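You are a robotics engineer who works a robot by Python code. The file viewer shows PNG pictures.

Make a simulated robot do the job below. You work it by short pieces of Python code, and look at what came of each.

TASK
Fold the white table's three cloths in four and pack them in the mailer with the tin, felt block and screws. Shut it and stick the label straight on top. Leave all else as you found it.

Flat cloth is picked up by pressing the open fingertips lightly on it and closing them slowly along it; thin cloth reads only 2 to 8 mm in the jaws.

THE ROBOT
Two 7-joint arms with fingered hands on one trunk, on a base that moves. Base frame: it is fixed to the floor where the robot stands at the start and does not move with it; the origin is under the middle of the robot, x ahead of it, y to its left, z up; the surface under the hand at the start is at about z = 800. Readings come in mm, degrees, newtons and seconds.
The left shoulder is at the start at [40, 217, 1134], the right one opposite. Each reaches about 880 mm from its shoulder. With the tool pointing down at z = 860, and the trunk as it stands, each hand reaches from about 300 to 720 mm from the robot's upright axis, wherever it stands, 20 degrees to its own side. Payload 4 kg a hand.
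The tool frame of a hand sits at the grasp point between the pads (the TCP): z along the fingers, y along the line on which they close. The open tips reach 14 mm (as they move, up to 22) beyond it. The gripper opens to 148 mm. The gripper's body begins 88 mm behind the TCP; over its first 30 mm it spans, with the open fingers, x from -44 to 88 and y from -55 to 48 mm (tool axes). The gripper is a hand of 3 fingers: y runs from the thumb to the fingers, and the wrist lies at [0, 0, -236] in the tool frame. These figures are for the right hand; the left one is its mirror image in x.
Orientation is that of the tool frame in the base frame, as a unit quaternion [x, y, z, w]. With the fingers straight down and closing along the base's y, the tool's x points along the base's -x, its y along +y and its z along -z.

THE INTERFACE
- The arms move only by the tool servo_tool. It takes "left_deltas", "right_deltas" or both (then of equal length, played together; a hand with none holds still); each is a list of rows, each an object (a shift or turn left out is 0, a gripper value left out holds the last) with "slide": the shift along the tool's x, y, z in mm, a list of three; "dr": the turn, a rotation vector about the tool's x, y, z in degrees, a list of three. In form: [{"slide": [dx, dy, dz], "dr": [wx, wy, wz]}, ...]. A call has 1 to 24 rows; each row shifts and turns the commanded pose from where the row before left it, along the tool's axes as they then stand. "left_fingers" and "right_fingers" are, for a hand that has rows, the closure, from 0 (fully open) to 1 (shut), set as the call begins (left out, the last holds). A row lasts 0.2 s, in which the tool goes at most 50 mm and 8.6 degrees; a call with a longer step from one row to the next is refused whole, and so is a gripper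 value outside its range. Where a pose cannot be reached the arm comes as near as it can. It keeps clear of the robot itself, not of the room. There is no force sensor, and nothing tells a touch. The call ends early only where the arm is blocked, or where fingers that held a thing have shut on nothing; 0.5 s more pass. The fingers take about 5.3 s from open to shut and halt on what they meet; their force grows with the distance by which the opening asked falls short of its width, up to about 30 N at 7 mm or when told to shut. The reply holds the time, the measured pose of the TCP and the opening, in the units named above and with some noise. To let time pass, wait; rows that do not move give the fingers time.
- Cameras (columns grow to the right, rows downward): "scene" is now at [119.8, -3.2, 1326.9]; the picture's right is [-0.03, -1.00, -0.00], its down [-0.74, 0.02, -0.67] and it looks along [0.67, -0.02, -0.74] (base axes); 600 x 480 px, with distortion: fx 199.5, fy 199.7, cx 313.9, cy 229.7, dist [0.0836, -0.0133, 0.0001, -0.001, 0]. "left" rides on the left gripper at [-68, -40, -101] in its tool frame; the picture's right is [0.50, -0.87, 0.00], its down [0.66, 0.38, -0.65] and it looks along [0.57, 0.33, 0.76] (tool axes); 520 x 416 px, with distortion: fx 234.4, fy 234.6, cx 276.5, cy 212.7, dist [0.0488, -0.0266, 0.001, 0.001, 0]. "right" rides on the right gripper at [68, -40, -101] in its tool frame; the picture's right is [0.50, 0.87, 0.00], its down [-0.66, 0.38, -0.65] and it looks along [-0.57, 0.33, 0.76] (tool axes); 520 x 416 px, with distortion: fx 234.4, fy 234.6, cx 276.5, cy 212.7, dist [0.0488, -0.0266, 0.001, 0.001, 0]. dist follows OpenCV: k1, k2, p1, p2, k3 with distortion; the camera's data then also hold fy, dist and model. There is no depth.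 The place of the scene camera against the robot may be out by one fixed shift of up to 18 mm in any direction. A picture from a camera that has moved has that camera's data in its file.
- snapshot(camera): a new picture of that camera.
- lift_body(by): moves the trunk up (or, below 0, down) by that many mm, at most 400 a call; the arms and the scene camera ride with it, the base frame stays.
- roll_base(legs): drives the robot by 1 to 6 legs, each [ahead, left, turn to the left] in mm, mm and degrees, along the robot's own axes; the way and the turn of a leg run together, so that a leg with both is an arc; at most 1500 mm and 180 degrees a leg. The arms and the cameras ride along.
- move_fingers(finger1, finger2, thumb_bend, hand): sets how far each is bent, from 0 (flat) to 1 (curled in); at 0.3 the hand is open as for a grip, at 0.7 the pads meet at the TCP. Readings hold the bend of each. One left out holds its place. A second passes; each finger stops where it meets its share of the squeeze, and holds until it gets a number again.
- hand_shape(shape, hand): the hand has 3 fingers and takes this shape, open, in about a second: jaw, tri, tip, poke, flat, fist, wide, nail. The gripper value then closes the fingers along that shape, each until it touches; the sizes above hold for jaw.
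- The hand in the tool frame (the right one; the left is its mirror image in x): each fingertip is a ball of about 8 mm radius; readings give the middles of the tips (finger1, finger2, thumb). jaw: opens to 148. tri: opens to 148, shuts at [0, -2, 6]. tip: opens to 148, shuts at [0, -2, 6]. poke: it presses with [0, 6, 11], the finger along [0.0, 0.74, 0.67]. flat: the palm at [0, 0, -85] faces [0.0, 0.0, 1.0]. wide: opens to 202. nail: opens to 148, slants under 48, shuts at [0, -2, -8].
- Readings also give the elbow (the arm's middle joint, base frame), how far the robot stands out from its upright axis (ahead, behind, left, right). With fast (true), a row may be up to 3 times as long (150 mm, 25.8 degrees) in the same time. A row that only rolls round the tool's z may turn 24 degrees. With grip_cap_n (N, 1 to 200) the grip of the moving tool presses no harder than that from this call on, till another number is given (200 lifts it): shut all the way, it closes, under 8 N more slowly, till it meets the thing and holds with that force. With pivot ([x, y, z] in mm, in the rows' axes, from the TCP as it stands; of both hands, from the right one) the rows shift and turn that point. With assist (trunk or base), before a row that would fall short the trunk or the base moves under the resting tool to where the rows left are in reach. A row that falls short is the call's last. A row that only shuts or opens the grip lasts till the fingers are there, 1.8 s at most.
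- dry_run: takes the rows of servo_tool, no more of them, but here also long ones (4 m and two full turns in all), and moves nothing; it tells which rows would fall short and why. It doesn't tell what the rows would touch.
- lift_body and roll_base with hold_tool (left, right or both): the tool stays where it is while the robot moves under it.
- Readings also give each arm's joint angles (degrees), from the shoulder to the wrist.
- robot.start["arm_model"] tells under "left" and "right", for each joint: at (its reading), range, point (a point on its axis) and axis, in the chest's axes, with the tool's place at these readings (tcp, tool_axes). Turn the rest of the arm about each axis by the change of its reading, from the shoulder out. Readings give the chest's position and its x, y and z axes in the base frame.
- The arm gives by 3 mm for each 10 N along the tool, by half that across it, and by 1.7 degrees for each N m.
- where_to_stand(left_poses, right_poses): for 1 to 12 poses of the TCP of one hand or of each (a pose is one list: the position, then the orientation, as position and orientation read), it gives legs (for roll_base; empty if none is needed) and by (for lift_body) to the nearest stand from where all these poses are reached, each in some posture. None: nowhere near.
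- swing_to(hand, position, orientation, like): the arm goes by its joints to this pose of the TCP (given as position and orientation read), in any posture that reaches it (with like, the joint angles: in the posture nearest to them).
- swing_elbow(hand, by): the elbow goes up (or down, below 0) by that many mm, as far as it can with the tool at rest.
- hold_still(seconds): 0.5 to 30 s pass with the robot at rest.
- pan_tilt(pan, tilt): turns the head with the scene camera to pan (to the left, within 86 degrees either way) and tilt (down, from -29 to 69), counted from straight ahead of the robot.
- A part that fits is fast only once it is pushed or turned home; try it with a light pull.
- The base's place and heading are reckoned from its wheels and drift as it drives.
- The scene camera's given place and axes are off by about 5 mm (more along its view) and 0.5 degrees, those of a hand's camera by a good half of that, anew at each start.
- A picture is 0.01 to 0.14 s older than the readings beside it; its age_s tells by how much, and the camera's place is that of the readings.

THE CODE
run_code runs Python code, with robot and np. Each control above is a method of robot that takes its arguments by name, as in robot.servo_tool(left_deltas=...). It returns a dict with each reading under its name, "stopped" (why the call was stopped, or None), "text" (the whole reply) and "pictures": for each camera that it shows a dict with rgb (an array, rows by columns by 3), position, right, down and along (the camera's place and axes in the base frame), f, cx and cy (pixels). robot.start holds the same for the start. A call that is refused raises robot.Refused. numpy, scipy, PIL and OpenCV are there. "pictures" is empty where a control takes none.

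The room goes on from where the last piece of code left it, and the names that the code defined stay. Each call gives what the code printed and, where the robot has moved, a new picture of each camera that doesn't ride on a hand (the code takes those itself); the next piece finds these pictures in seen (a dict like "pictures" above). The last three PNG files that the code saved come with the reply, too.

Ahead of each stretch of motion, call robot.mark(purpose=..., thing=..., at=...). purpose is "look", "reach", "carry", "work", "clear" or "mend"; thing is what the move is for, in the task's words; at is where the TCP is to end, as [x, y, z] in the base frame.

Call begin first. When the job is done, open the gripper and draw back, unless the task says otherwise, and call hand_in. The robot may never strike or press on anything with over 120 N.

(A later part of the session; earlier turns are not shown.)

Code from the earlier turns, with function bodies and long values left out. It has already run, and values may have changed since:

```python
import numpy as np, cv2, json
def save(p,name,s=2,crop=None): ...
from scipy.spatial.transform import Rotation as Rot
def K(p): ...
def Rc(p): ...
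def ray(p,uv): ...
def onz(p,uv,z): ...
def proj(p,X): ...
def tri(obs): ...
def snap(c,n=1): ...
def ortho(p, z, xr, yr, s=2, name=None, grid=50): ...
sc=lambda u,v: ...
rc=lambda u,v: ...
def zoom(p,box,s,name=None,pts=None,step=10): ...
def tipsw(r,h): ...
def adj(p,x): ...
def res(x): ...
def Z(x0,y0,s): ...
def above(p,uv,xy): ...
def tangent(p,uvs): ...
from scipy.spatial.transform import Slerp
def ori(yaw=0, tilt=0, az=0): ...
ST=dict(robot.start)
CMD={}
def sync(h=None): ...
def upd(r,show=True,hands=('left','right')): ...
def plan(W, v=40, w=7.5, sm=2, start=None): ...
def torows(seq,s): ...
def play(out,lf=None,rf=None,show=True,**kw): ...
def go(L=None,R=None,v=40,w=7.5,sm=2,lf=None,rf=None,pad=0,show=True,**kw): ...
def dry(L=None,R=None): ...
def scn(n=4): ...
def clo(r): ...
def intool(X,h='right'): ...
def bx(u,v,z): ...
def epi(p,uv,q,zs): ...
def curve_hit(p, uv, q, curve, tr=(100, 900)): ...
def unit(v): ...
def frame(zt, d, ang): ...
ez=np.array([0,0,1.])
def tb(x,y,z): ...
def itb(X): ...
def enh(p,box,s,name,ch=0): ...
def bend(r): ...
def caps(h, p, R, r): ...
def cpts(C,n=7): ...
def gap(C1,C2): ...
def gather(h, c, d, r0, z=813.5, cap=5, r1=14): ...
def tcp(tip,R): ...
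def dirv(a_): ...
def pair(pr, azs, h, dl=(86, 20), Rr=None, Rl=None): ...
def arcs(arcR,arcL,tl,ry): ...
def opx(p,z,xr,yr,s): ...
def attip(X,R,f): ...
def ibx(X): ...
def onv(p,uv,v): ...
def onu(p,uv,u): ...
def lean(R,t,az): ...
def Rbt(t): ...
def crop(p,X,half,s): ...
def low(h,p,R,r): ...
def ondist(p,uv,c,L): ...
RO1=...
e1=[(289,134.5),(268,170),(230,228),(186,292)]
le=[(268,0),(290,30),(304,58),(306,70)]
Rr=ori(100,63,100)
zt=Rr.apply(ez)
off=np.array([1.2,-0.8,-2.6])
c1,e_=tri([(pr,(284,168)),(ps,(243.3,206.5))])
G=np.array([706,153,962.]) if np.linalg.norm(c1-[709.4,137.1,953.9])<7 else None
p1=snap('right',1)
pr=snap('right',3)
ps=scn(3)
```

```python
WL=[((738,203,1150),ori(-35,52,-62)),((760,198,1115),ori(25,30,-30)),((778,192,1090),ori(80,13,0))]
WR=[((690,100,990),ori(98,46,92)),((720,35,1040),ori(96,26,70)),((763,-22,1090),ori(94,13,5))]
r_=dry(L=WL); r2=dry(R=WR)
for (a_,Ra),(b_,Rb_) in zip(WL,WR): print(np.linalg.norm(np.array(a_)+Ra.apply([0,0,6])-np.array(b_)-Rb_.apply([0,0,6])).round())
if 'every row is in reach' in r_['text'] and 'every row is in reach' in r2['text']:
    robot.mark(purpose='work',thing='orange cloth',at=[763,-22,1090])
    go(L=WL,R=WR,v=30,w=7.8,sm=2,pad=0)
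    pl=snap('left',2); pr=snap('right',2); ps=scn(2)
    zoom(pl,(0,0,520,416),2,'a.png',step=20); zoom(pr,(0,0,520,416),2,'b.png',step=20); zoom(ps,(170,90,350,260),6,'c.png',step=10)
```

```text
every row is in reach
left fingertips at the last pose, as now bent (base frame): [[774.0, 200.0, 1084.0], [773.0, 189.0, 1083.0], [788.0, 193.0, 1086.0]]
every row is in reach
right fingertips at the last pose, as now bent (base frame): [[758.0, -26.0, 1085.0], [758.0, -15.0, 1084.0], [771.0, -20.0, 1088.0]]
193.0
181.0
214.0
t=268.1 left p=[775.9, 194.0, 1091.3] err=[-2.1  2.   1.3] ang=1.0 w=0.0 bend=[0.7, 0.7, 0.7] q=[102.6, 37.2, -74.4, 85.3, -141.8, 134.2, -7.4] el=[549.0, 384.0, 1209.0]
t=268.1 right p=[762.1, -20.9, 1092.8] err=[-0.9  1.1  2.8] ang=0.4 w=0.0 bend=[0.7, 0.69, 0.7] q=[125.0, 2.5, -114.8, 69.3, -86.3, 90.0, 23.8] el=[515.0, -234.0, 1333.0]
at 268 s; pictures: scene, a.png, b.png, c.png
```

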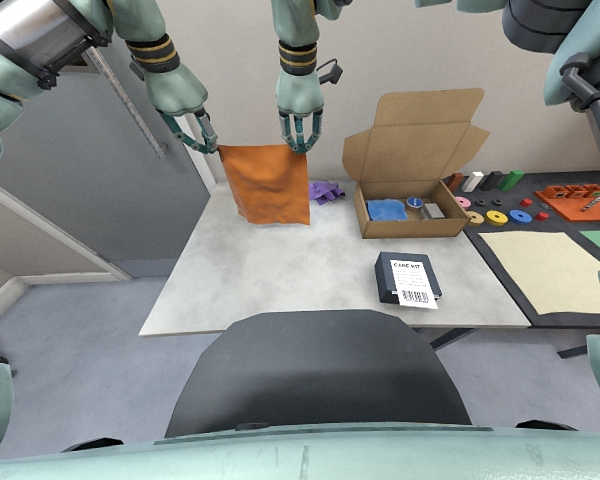

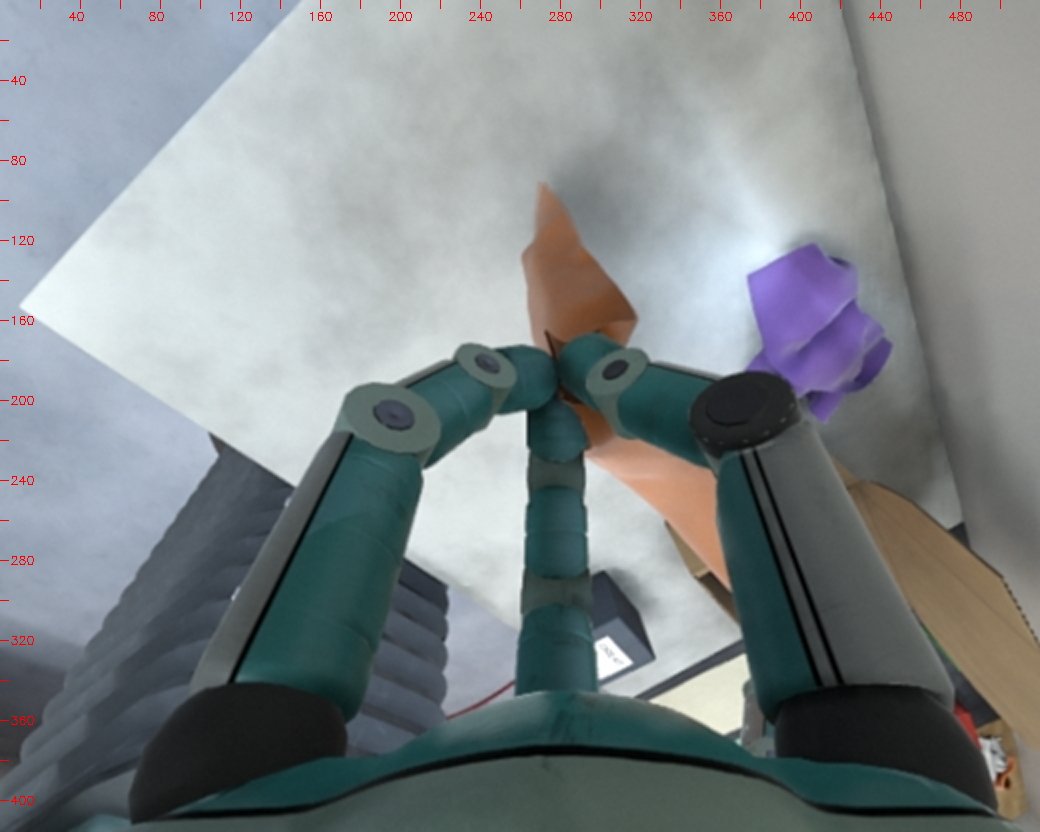

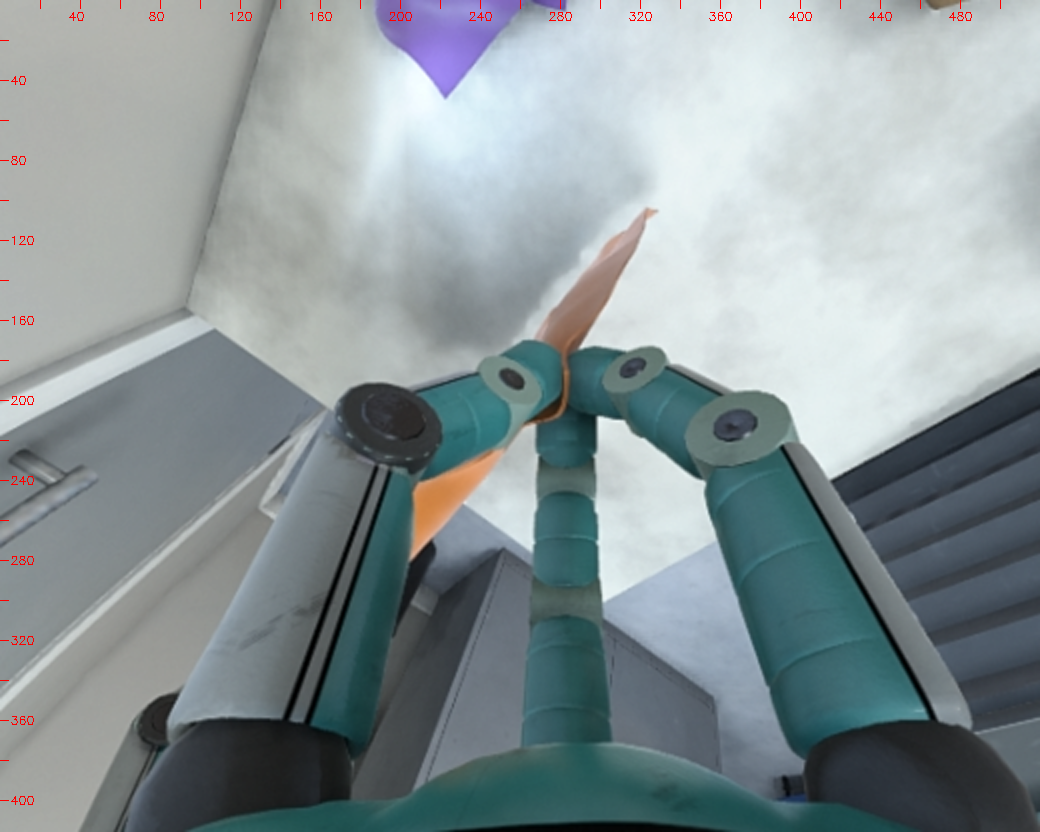

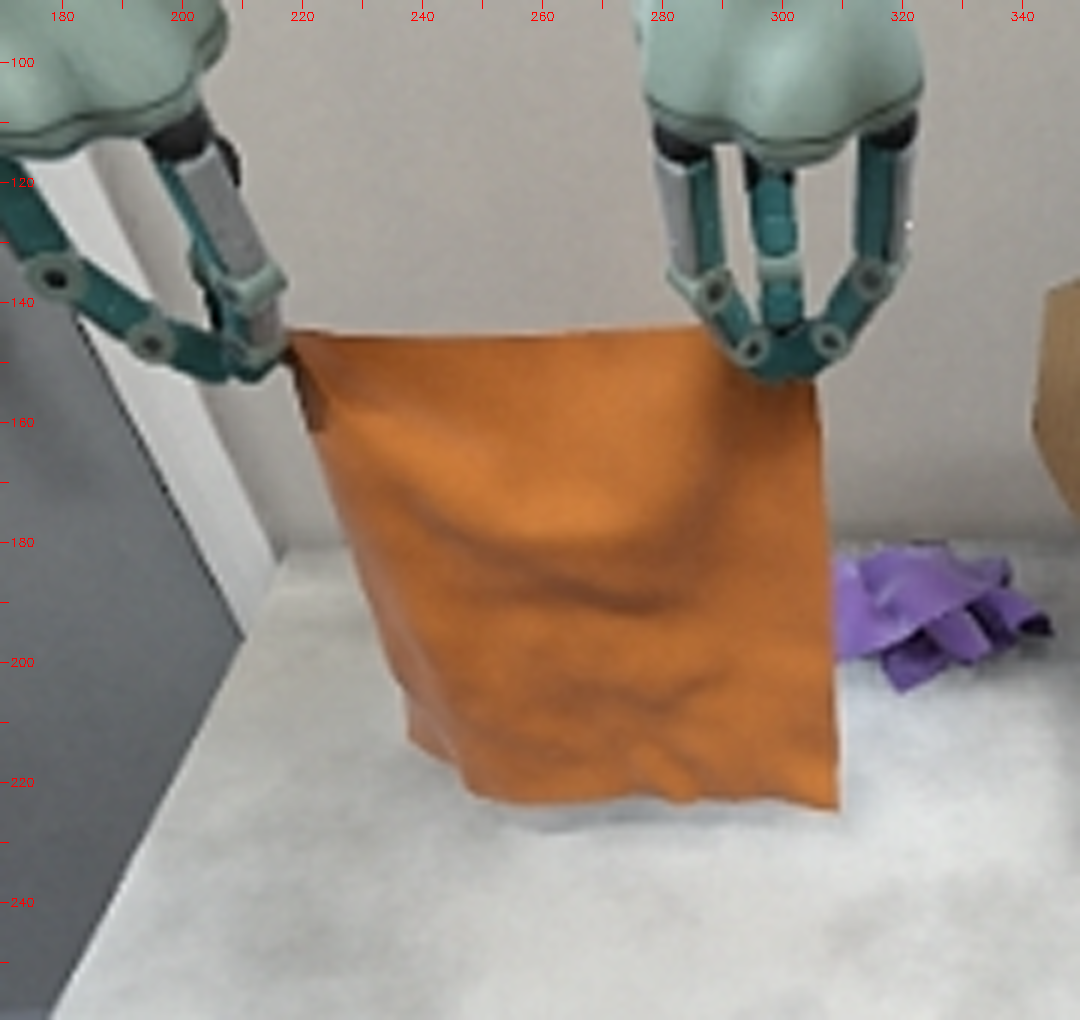

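```python
pl=snap('left',2); pr=snap('right',2); ps=scn(2)
print(tri([(pr,(329,105)),(ps,(309,224.5))]), tri([(pl,(271,90)),(ps,(237.5,213))]), tipsw(ST,'left').mean(0), tipsw(ST,'right').mean(0))
zoom(pl,(230,70,380,300),4,'a.png',step=10); zoom(pr,(190,90,350,290),5,'b.png',step=10); zoom(ps,(190,120,330,240),7,'c.png',step=10)
print(robot.start['arm_model']['left'].keys() if isinstance(robot.start['arm_model']['left'],dict) else '')
print(robot.start['arm_model']['left'])
```

```text
(array([745.6, -36.2, 832.1]), [[-1.3, 1.2], [0.7, 0.1]]) (array([819.1, 198.2, 840.1]), [[-3.9, -1.6], [1.5, -0.9]]) [ 778.   193.3 1084.7] [ 763.   -20.2 1085.8]
dict_keys(['at', 'range', 'point', 'axis', 'slides', 'tcp', 'tool_axes'])
{'at': [102.17, 31.9, -90.85, 96.27, -117.84, 115.75, -63.91], 'range': [[-66.0, 170.0], [-23.0, 147.0], [-147.0, 147.0], [2.0, 144.0], [-164.0, 164.0], [-164.0, 164.0], [-172.0, 172.0]], 'point': [[34.7, 146.7, 1.0], [34.7, 216.8, 0.9], [125.5, 274.8, 21.0], [353.1, 384.4, 70.7], [417.4, 317.2, 83.5], [497.7, 147.0, 98.4], [498.2, 147.0, 43.4]], 'axis': [[0.0, -1.0, 0.0003], [-0.2154, 0.0002, 0.9765], [-0.829, -0.5286, -0.1827], [0.2077, 0.0123, -0.9781], [-0.4255, 0.9015, -0.079], [0.3776, 0.7772, 0.5034], [-0.0083, -0.0001, 1.0]], 'slides': [False, False, False, False, False, False, False], 'tcp': [499.7, 147.0, -137.3], 'tool_axes': [[-1.0, 0.0011, -0.0083], [0.0011, 1.0, 0.0001], [0.0083, 0.0001, -1.0]]}
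at 269 s; pictures: a.png, b.png, c.png
```

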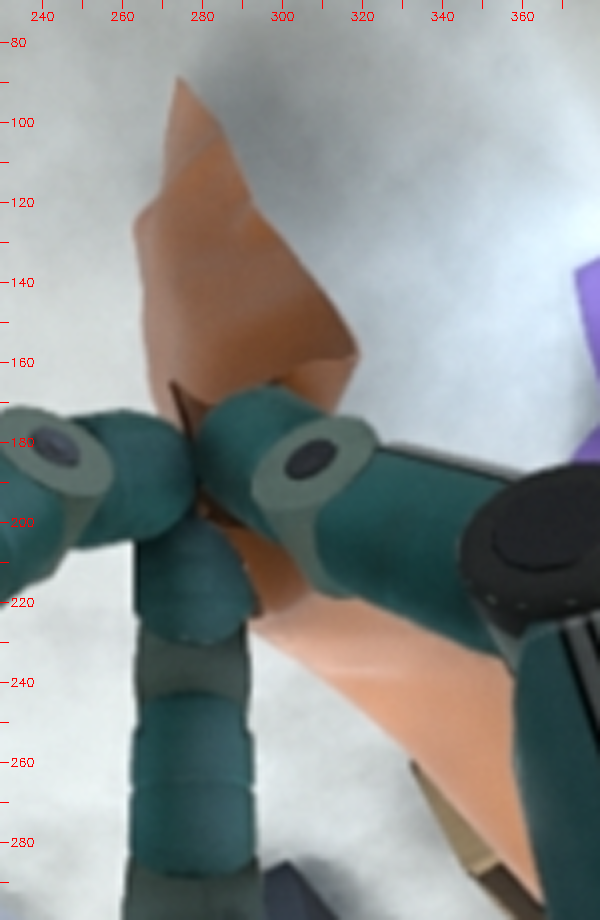

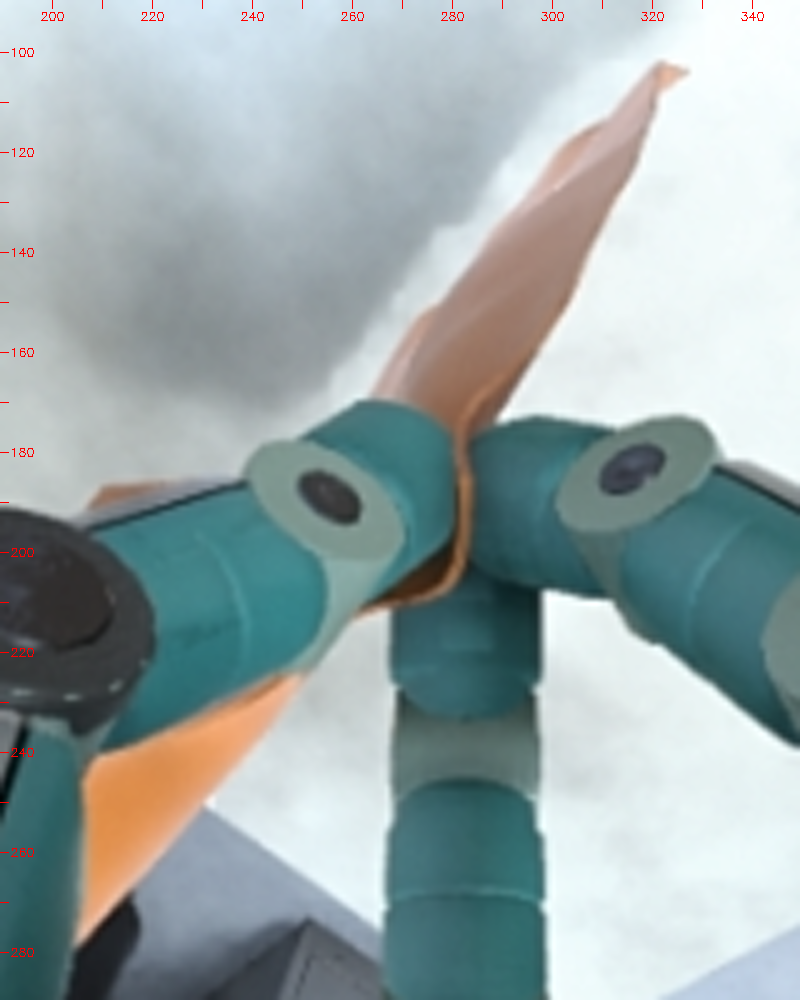

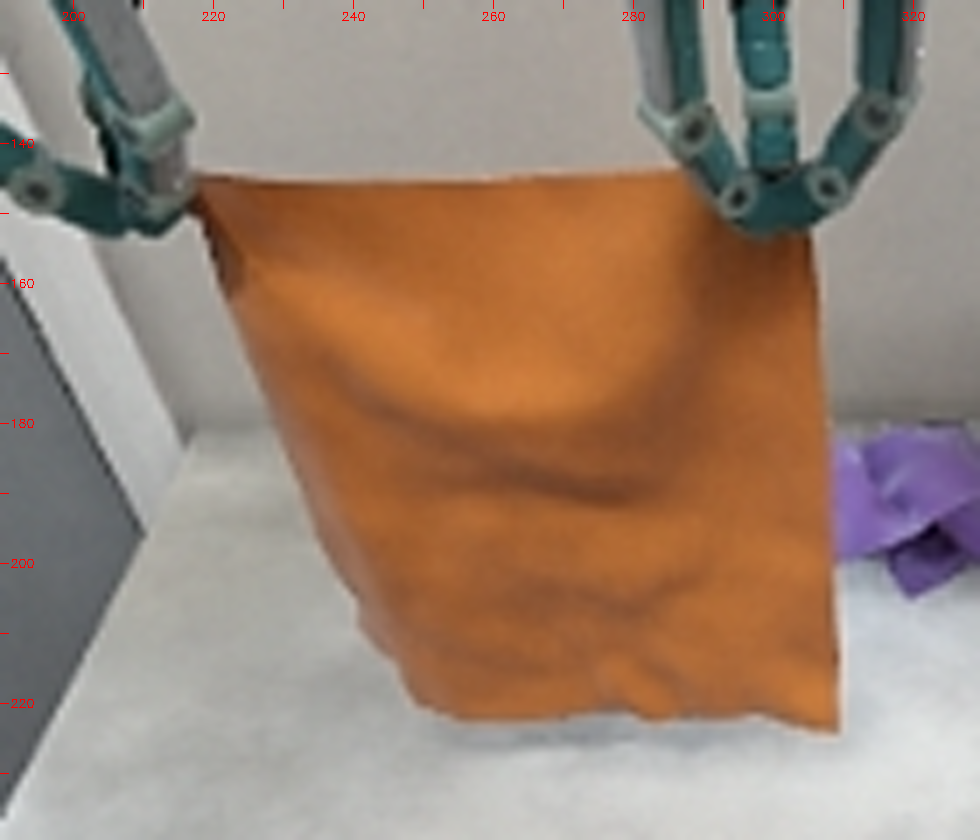

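```python
WL=[((784,204,1072),lean(ori(102,10,0),10,90))]
WR=[((767,-29,1072),ori(94,11,5))]
r_=dry(L=WL)
print(np.linalg.norm(np.array(WL[0][0])+WL[0][1].apply([0,0,6])-np.array(WR[0][0])-WR[0][1].apply([0,0,6])))
if 'every row is in reach' in r_['text']:
    go(L=WL,R=WR,v=10,w=5,sm=2,pad=2)
    pl=snap('left',2); pr=snap('right',2); ps=scn(2)
    zoom(pl,(130,30,430,330),3,'a.png',step=20); zoom(pr,(130,30,430,330),3,'b.png',step=20); zoom(ps,(190,120,330,240),7,'c.png',step=10)
```

```text
every row is in reach
left fingertips at the last pose, as now bent (base frame): [[777.0, 211.0, 1066.0], [781.0, 201.0, 1065.0], [793.0, 209.0, 1068.0]]
234.53606637489244
t=270.6 left p=[781.7, 206.2, 1073.2] err=[-2.3  2.2  1.2] ang=0.7 w=0.0 bend=[0.7, 0.7, 0.7] q=[108.2, 33.8, -88.7, 81.9, -139.6, 132.6, 13.3] el=[553.0, 364.0, 1235.0]
t=270.6 right p=[765.4, -27.3, 1074.6] err=[-1.6  1.7  2.6] ang=0.3 w=0.0 bend=[0.7, 0.69, 0.7] q=[122.9, 2.7, -115.5, 68.2, -85.9, 90.3, 22.2] el=[522.0, -236.0, 1322.0]
at 271 s; pictures: scene, a.png, b.png, c.png
```

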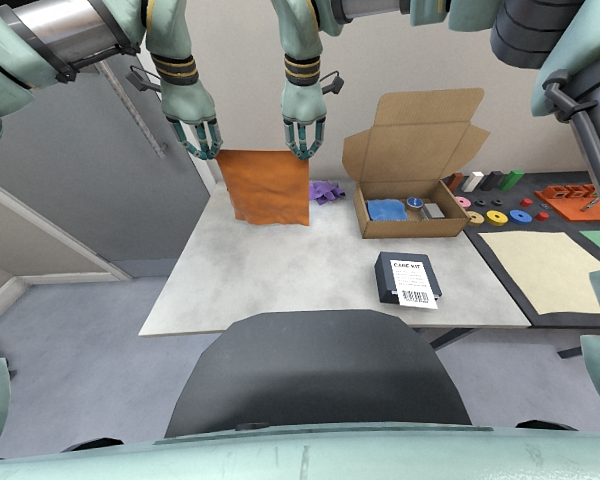

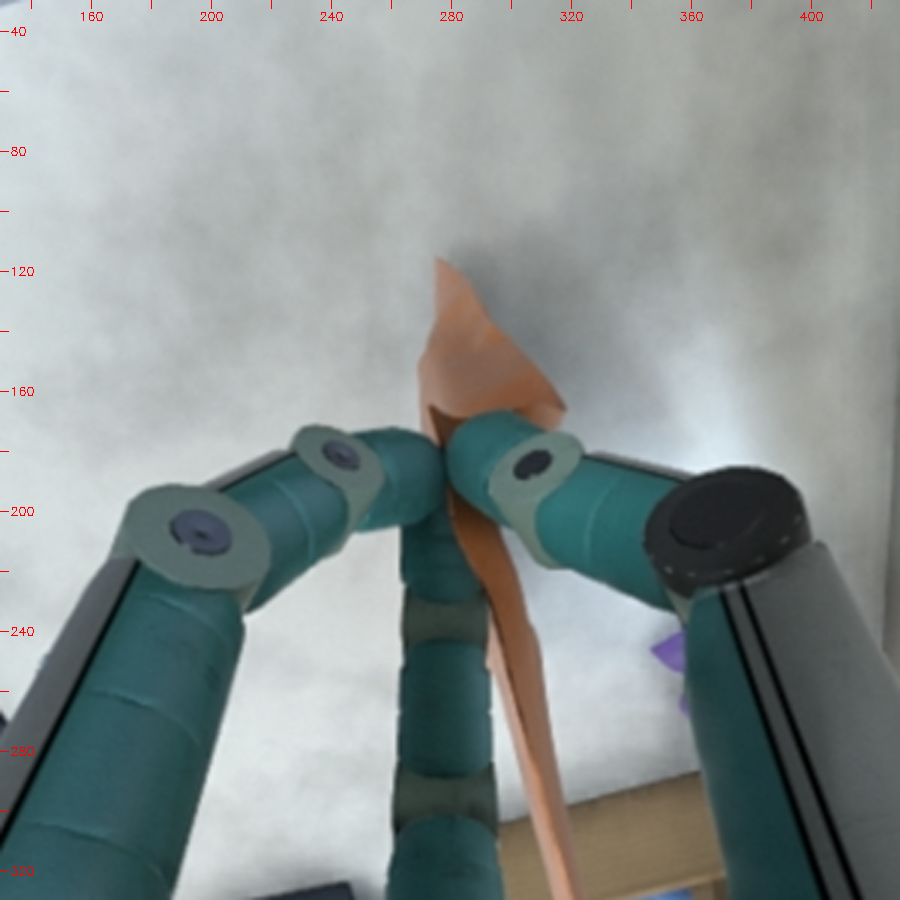

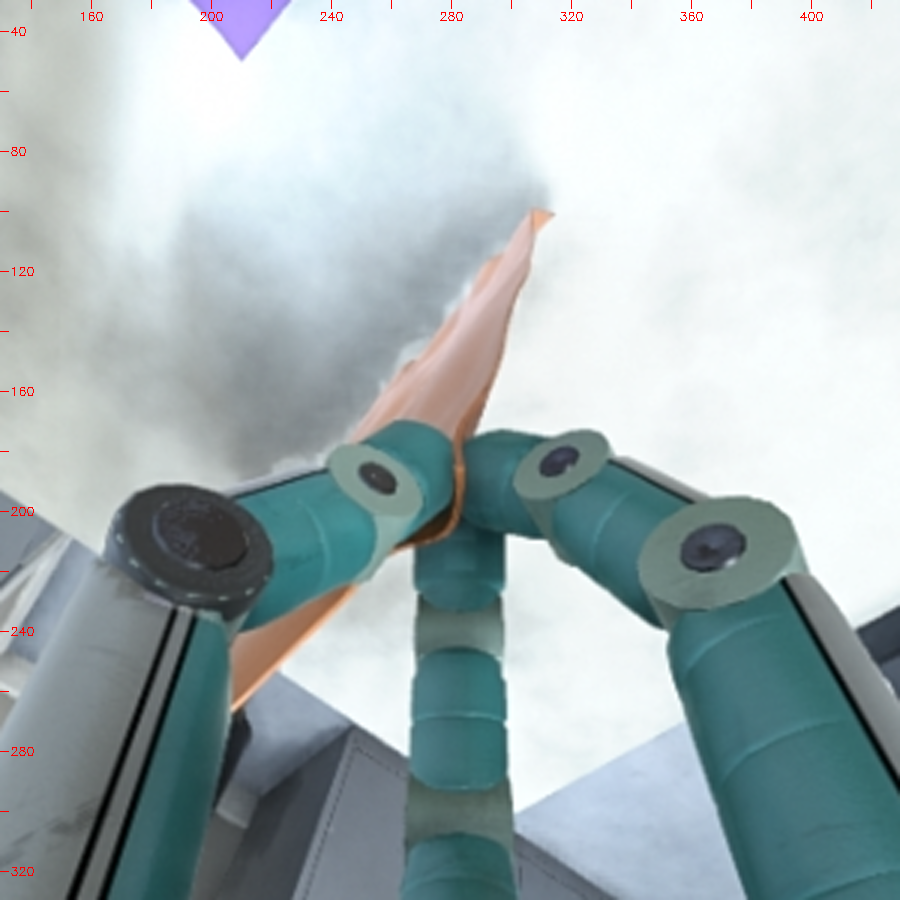

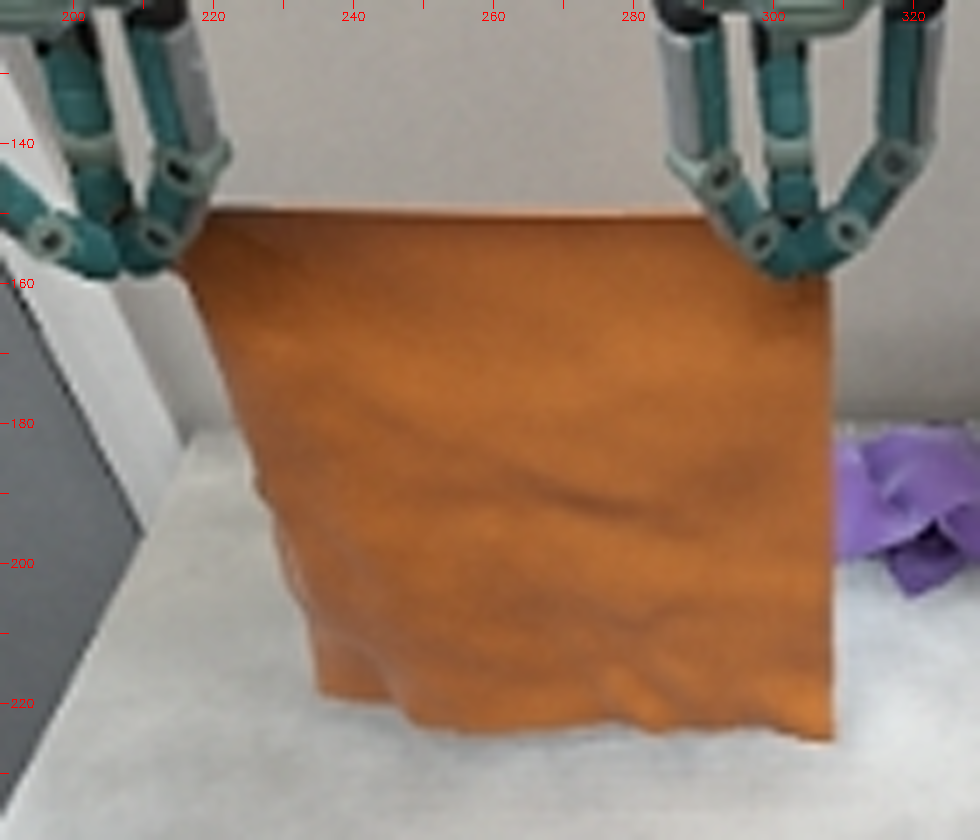

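```python
tx=dirv(-4.1); ty=dirv(85.9)
mid0=(CMD['left'][0]+CMD['right'][0])/2; mid0[2]=0
half=116.3
def pair(X,z,RL,RR,dy=0,hf=None):
    hf=hf or half
    m=mid0+(X-775)*tx+dy*ty+z*ez
    return (m+hf*ty,RL),(m-hf*ty,RR)
RL0=CMD['left'][1]; RR0=CMD['right'][1]
RL1=lean(ori(98,2,0),10,88); RR1=ori(90,2,0)
sl=Slerp([0,1],Rot.concatenate([RL0,RL1])); sr=Slerp([0,1],Rot.concatenate([RR0,RR1]))
PP=[pair(X,z,sl(f),sr(f)) for X,z,f in [(768,1063,0.05),(738,1042,0.2),(690,1000,0.4),(620,932,0.75),(564,881,1)]]
WL=[a_ for a_,b_ in PP]; WR=[b_ for a_,b_ in PP]
r_=dry(L=WL,R=WR)
if 'every row is in reach' in r_['text']:
    go(L=WL,R=WR,v=[12,16,20,22,20],sm=2)
    pl=snap('left',3); pr=snap('right',3); ps=scn(4)
    zoom(pl,(0,0,520,416),2,'a.png',step=20); zoom(pr,(0,0,520,416),2,'b.png',step=20); ortho(ps,802,(520,860),(-110,290),2.6,'c.png',grid=20)
```

```text
every row is in reach
left fingertips at the last pose, as now bent (base frame): [[565.0, 222.0, 877.0], [568.0, 212.0, 875.0], [580.0, 220.0, 877.0]]
right fingertips at the last pose, as now bent (base frame): [[551.0, -18.0, 876.0], [551.0, -7.0, 875.0], [564.0, -13.0, 876.0]]
t=275.8 left p=[570.5, 217.5, 883.2] err=[-2.9 -1.1  2.2] ang=1.1 w=0.0 bend=[0.7, 0.7, 0.7] q=[82.5, 50.2, -84.2, 132.5, -142.6, 129.3, 47.8] el=[510.0, 451.0, 1104.0]
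t=275.8 right p=[555.9, -12.7, 882.9] err=[-0.8  0.7  1.9] ang=0.5 w=0.0 bend=[0.7, 0.69, 0.7] q=[112.2, 5.4, -117.1, 117.0, -101.6, 69.5, 81.6] el=[551.0, -256.0, 1260.0]
at 276 s; pictures: scene, a.png, b.png, c.png
```

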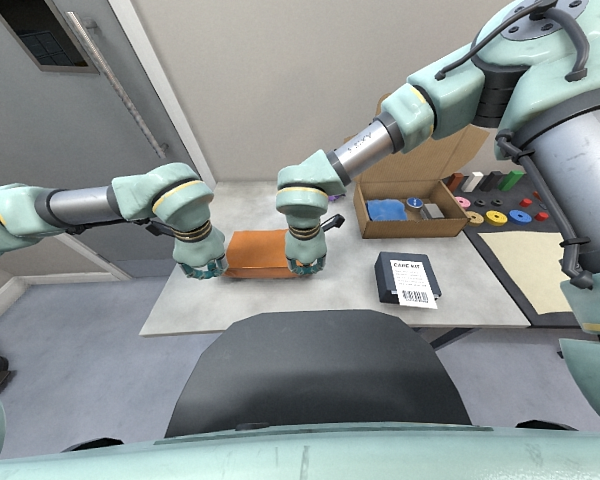

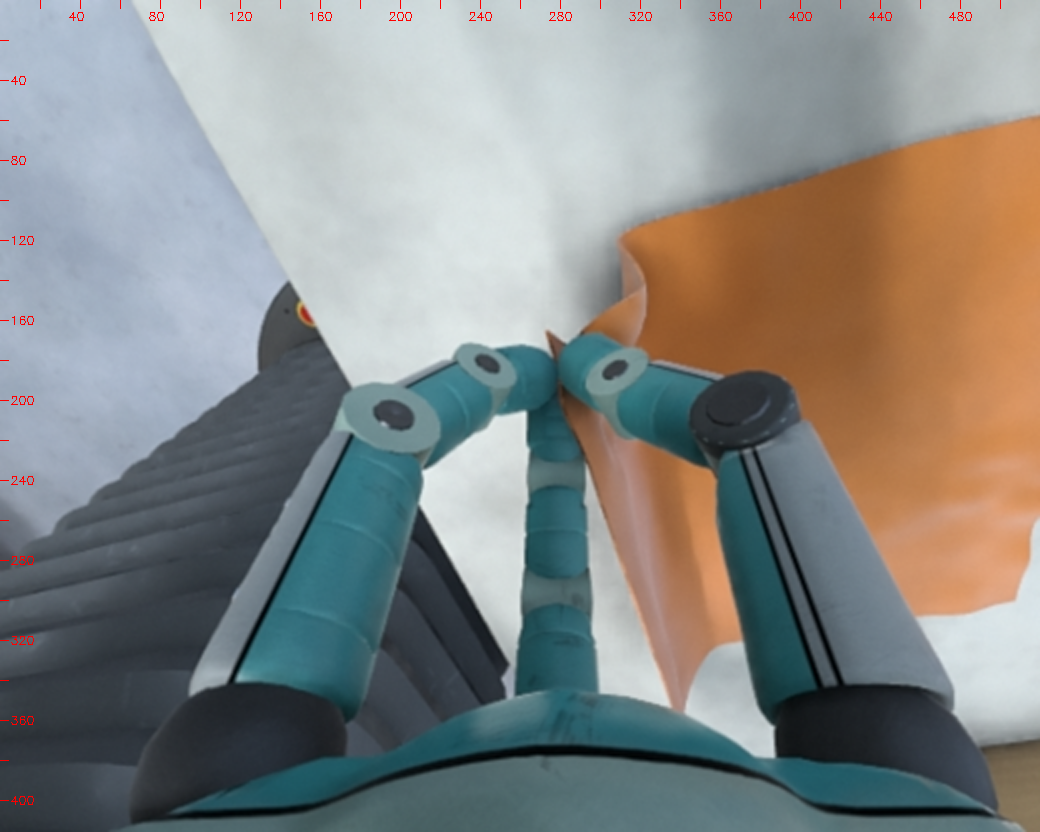

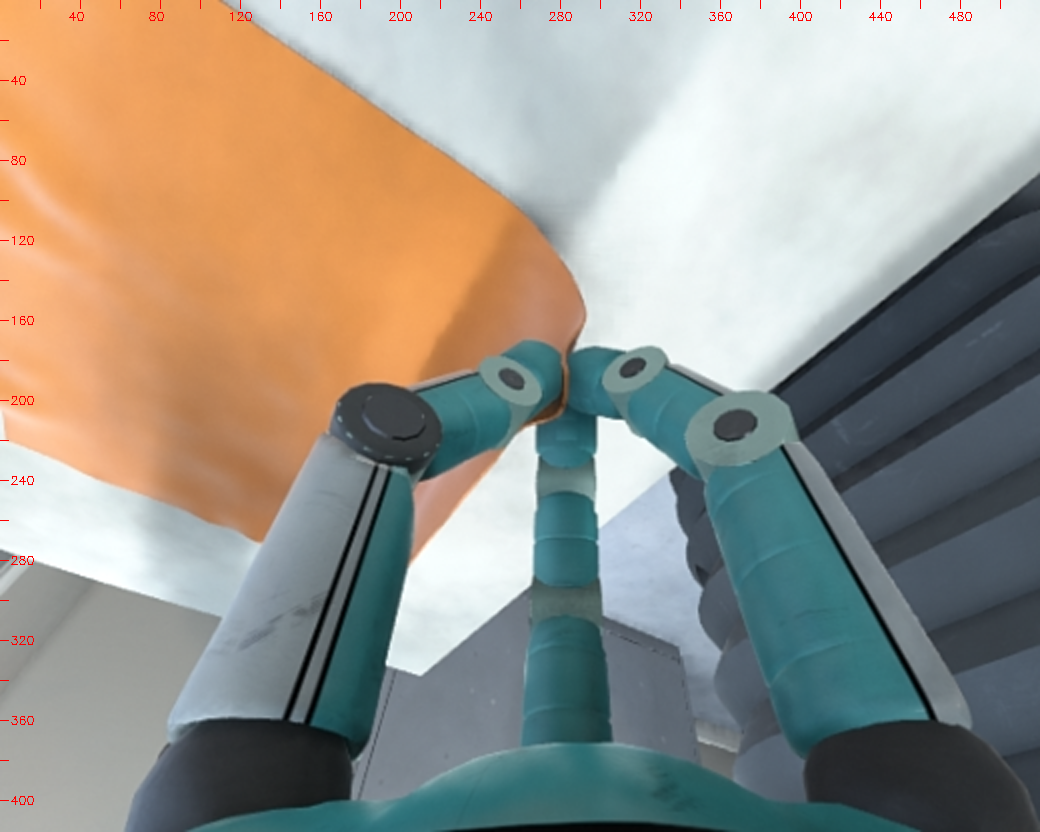

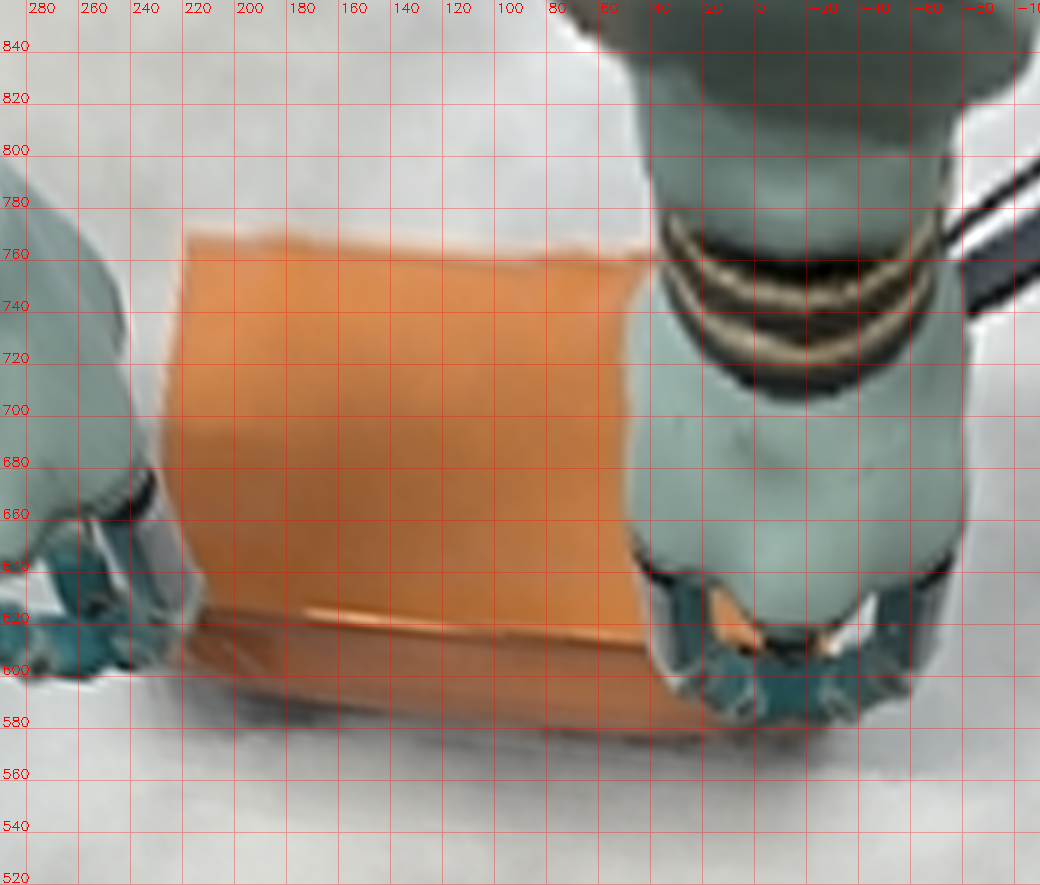

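```python
print('L cam left edge',onz(pl,[(330,110),(400,91),(460,71),(518,58)],801.5))
print('L cam right edge, corner, far',onz(pl,[(380,320),(480,306),(508,300),(515,280),(518,260)],801.5))
print('R cam right edge',onz(pr,[(240,90),(180,48),(112,1)],801.5))
print('R cam far edge',onz(pr,[(1,218),(60,243),(100,258),(130,271)],801.5))
ortho(pl,801.5,(560,820),(-80,270),3,'a.png',grid=20); ortho(pr,801.5,(560,820),(-80,270),3,'b.png',grid=20)
```

```text
L cam left edge [[618.1 236.5 801.5]
 [667.7 230.8 801.5]
 [706.6 228.9 801.5]
 [742.7 223.7 801.5]]
L cam right edge, corner, far [[614.8 -30.4 801.5]
 [728.6 -37.1 801.5]
 [757.6 -35.5 801.5]
 [761.6  -2.5 801.5]
 [761.3  28.2 801.5]]
R cam right edge [[598.8 -30.5 801.5]
 [642.  -32.7 801.5]
 [683.4 -35.  801.5]]
R cam far edge [[768.3 216.1 801.5]
 [711.2 225.8 801.5]
 [668.3 230.4 801.5]
 [632.2 238.5 801.5]]
at 276 s; pictures: a.png, b.png
```

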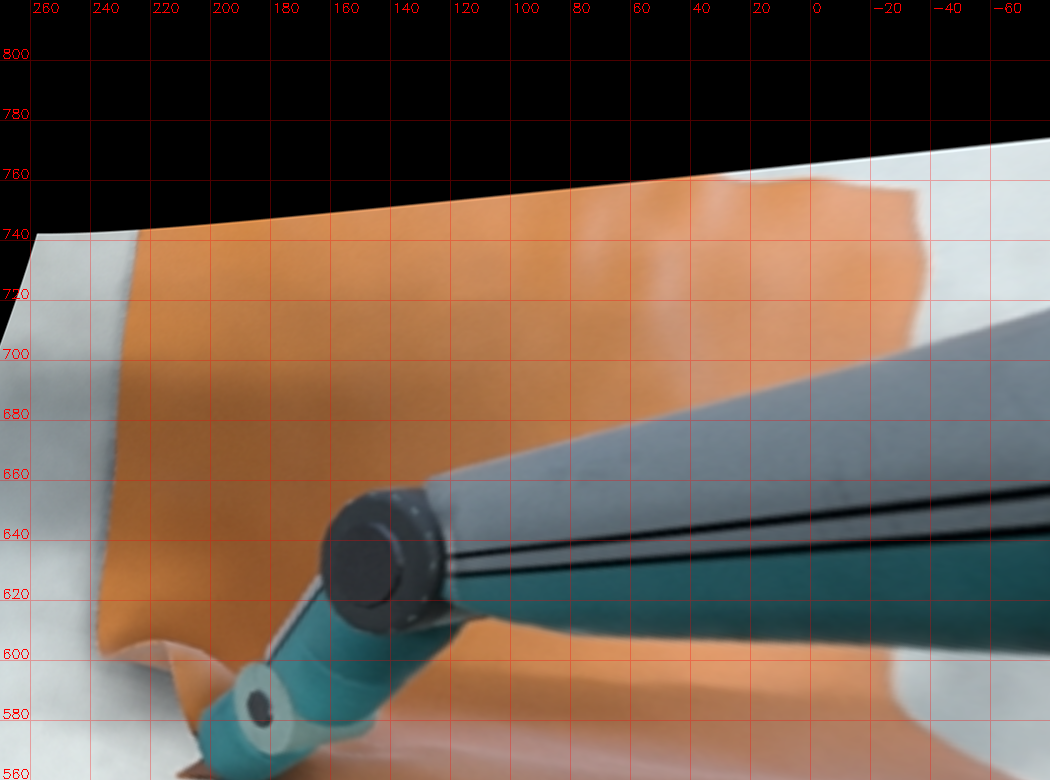

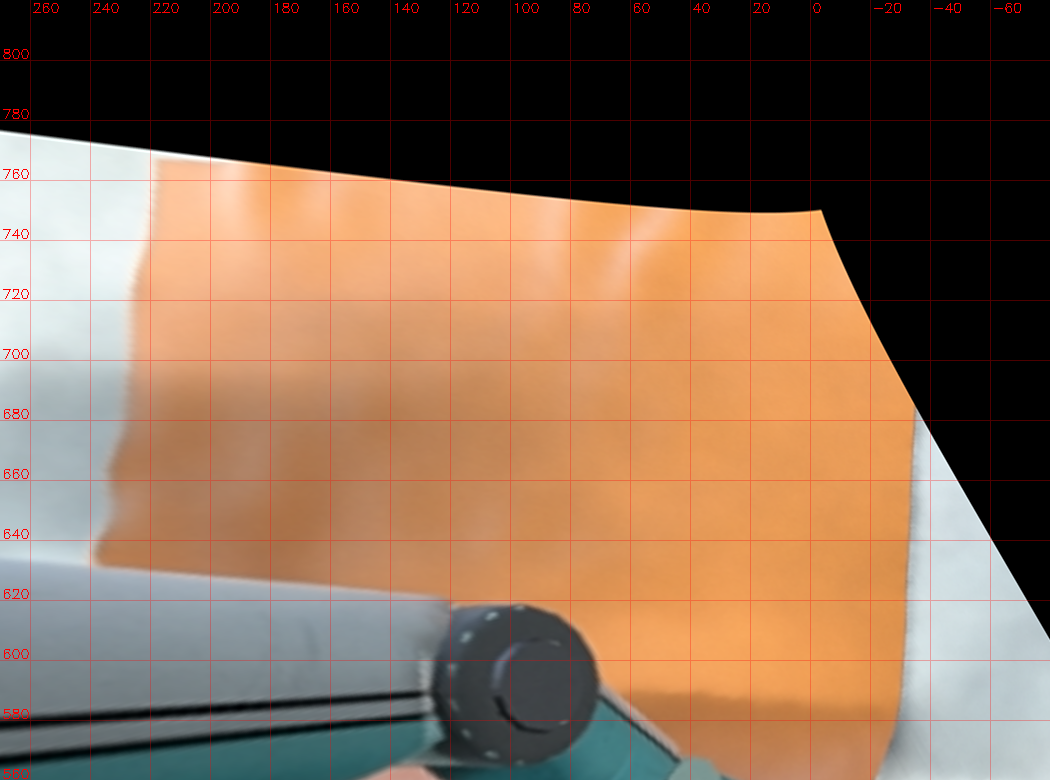

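```python
TL=np.array([753,206,0.]); TR=np.array([742,-26,0.])
offL=np.array([2,-0.5,-2]); offR=np.array([1,-1,-2])
fx=unit(np.cross(unit(TL-TR),ez)); print(fx)
WL=[];WR=[]
for s,h,t in [(-138,92,2),(-85,84,6),(-45,66,10),(-16,45,13),(-3,30,15),(0,22,15)]:
    RL=lean(lean(ori(98),10,88),t,177); RR=lean(ori(90),t,177)
    WL.append((tcp(TL+s*fx+(794+h)*ez,RL)+offL,RL)); WR.append((tcp(TR+s*fx+(794+h)*ez,RR)+offR,RR))
print(low('left',WL[-1][0]-offL,WL[-1][1],20),low('right',WR[-1][0]-offR,WR[-1][1],20))
r_=dry(L=WL,R=WR)
if 'every row is in reach' in r_['text']:
    go(L=WL,R=WR,v=[20,20,18,14,10,7],sm=2)
    pl=snap('left',3); pr=snap('right',3); ps=scn(4)
    zoom(pl,(0,0,520,416),2,'a.png',step=20); zoom(pr,(0,0,520,416),2,'b.png',step=20); ortho(ps,805,(520,860),(-110,290),2.6,'c.png',grid=20)
```

```text
[ 1. -0.  0.]
803.0010100183583 802.330713148073
every row is in reach
left fingertips at the last pose, as now bent (base frame): [[745.0, 210.0, 817.0], [749.0, 200.0, 814.0], [761.0, 208.0, 812.0]]
right fingertips at the last pose, as now bent (base frame): [[737.0, -31.0, 817.0], [737.0, -20.0, 816.0], [750.0, -26.0, 813.0]]
t=280.0 left p=[753.6, 204.5, 820.9] err=[-2.9  0.1  1.2] ang=0.9 w=0.0 bend=[0.7, 0.7, 0.7] q=[83.8, 26.8, -95.0, 64.4, -131.8, 121.8, 7.5] el=[583.0, 322.0, 1095.0]
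t=280.0 right p=[743.5, -26.3, 822.4] err=[-1.1  0.8  2.6] ang=0.4 w=0.0 bend=[0.7, 0.69, 0.7] q=[92.3, -7.9, -124.0, 39.6, -81.3, 98.3, 5.2] el=[571.0, -174.0, 1132.0]
at 280 s; pictures: scene, a.png, b.png, c.png
```

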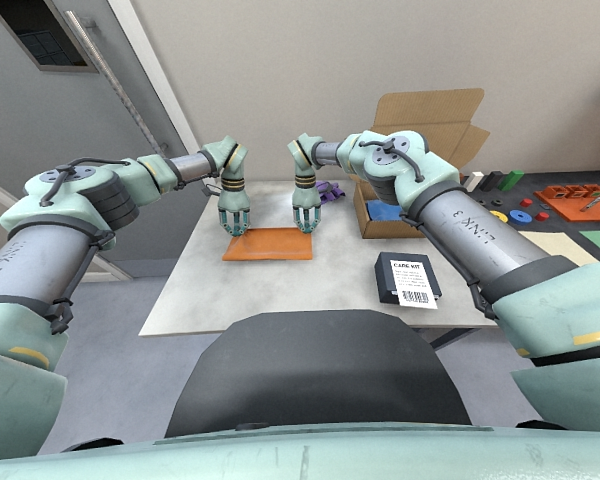

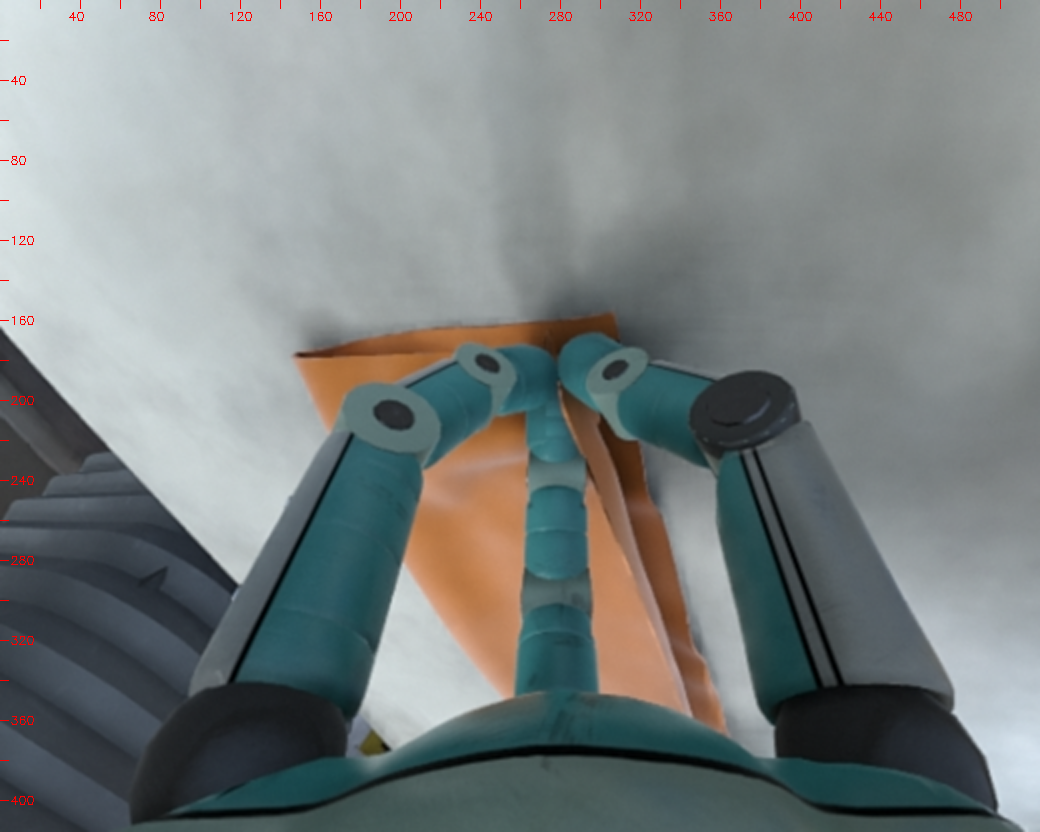

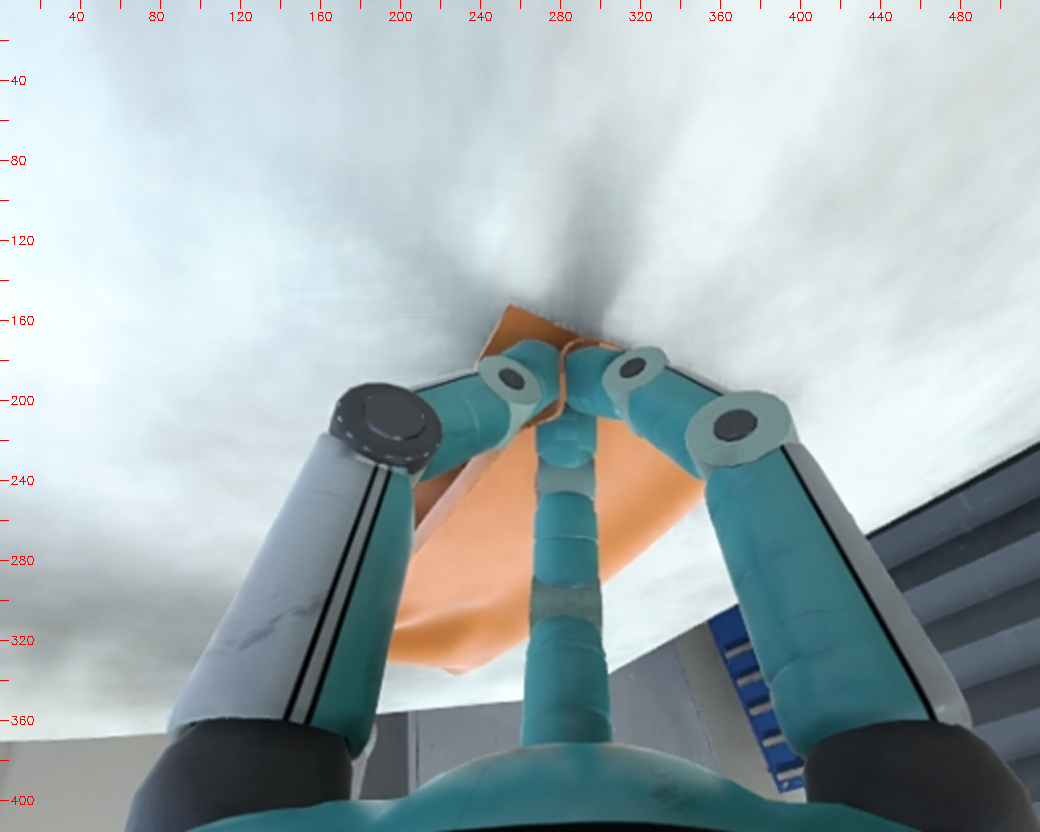

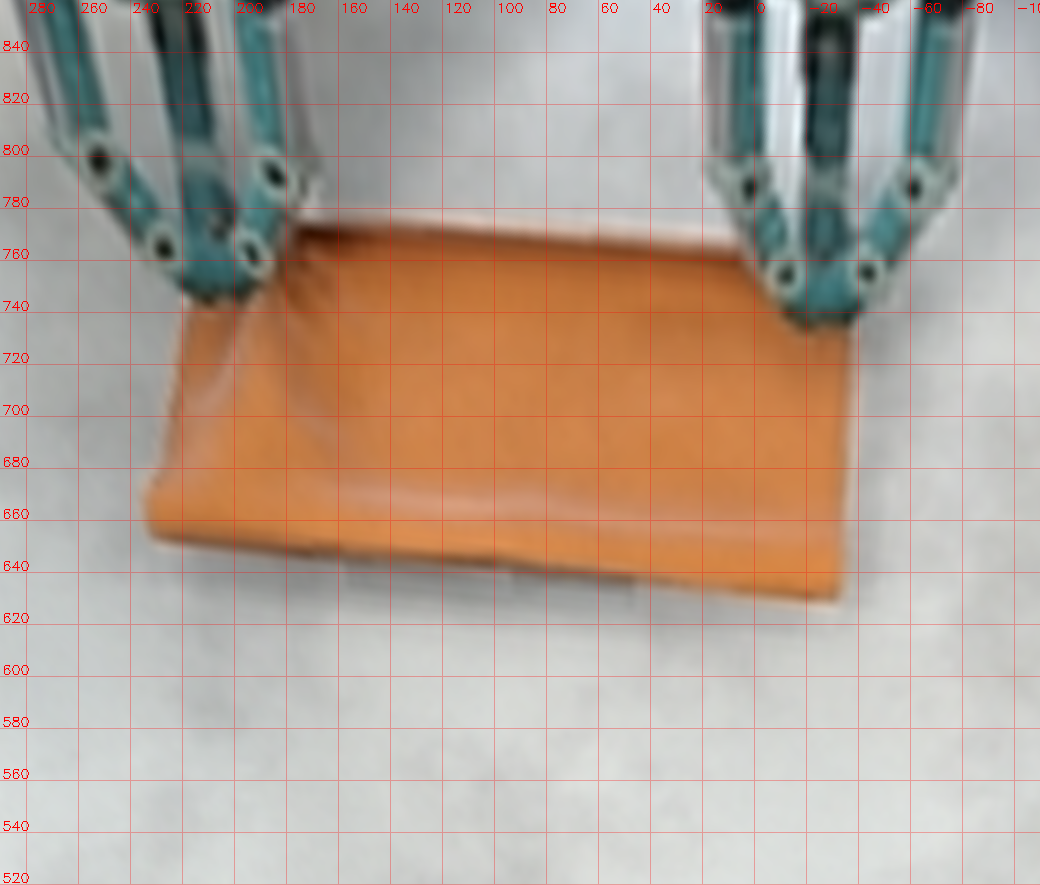

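```python
robot.mark(purpose='clear',thing='orange cloth',at=[750,-26,880])
pL,RL=CMD['left']; pR,RR=CMD['right']
go(L=[(pL+np.array([2,1,2]),None),(pL+np.array([5,2,12]),None)],R=[(pR+np.array([2,0,2]),None),(pR+np.array([5,0,12]),None)],v=[1.2,5],sm=0,lf=clo(22),rf=clo(22),grip_cap_n=200)
go(L=[(pL+np.array([6,6,45]),None),((745,255,915),ori(100,6,-90))],R=[(pR+np.array([6,0,45]),None),((720,10,905),ori(105,5,177))],v=[16,24],sm=2)
pl=snap('left',3); pr=snap('right',3); ps=scn(4)
ortho(pl,805,(580,820),(-80,270),3,'a.png',grid=20); ortho(pr,805,(580,820),(-80,270),3,'b.png',grid=20); ortho(ps,805,(580,820),(-80,270),3,'c.png',grid=20)
```

```text
t=282.2 left p=[758.0, 207.1, 832.8] err=[-3.5  0.7  1.1] ang=0.9 w=28.7 bend=[0.62, 0.63, 0.63] q=[85.3, 26.6, -95.6, 63.4, -131.3, 122.8, 6.0] el=[584.0, 321.0, 1104.0]
t=282.2 right p=[749.3, -26.0, 834.3] err=[-0.3  1.1  2.5] ang=0.4 w=28.0 bend=[0.62, 0.62, 0.62] q=[92.9, -9.0, -124.4, 36.6, -81.2, 101.0, 2.4] el=[570.0, -168.1, 1135.0]
t=284.8 left p=[740.7, 255.5, 915.9] err=[-4.3  0.5  0.9] ang=1.1 w=28.7 bend=[0.62, 0.63, 0.63] q=[85.0, 49.1, -78.1, 88.7, -126.8, 115.2, 16.0] el=[515.0, 446.0, 1117.0]
t=284.8 right p=[718.7, 10.5, 907.7] err=[-1.3  0.5  2.7] ang=0.3 w=28.0 bend=[0.62, 0.62, 0.62] q=[105.9, -3.2, -117.9, 65.8, -84.0, 88.2, 14.3] el=[564.0, -202.0, 1219.0]
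at 285 s; pictures: scene, a.png, b.png, c.png
```

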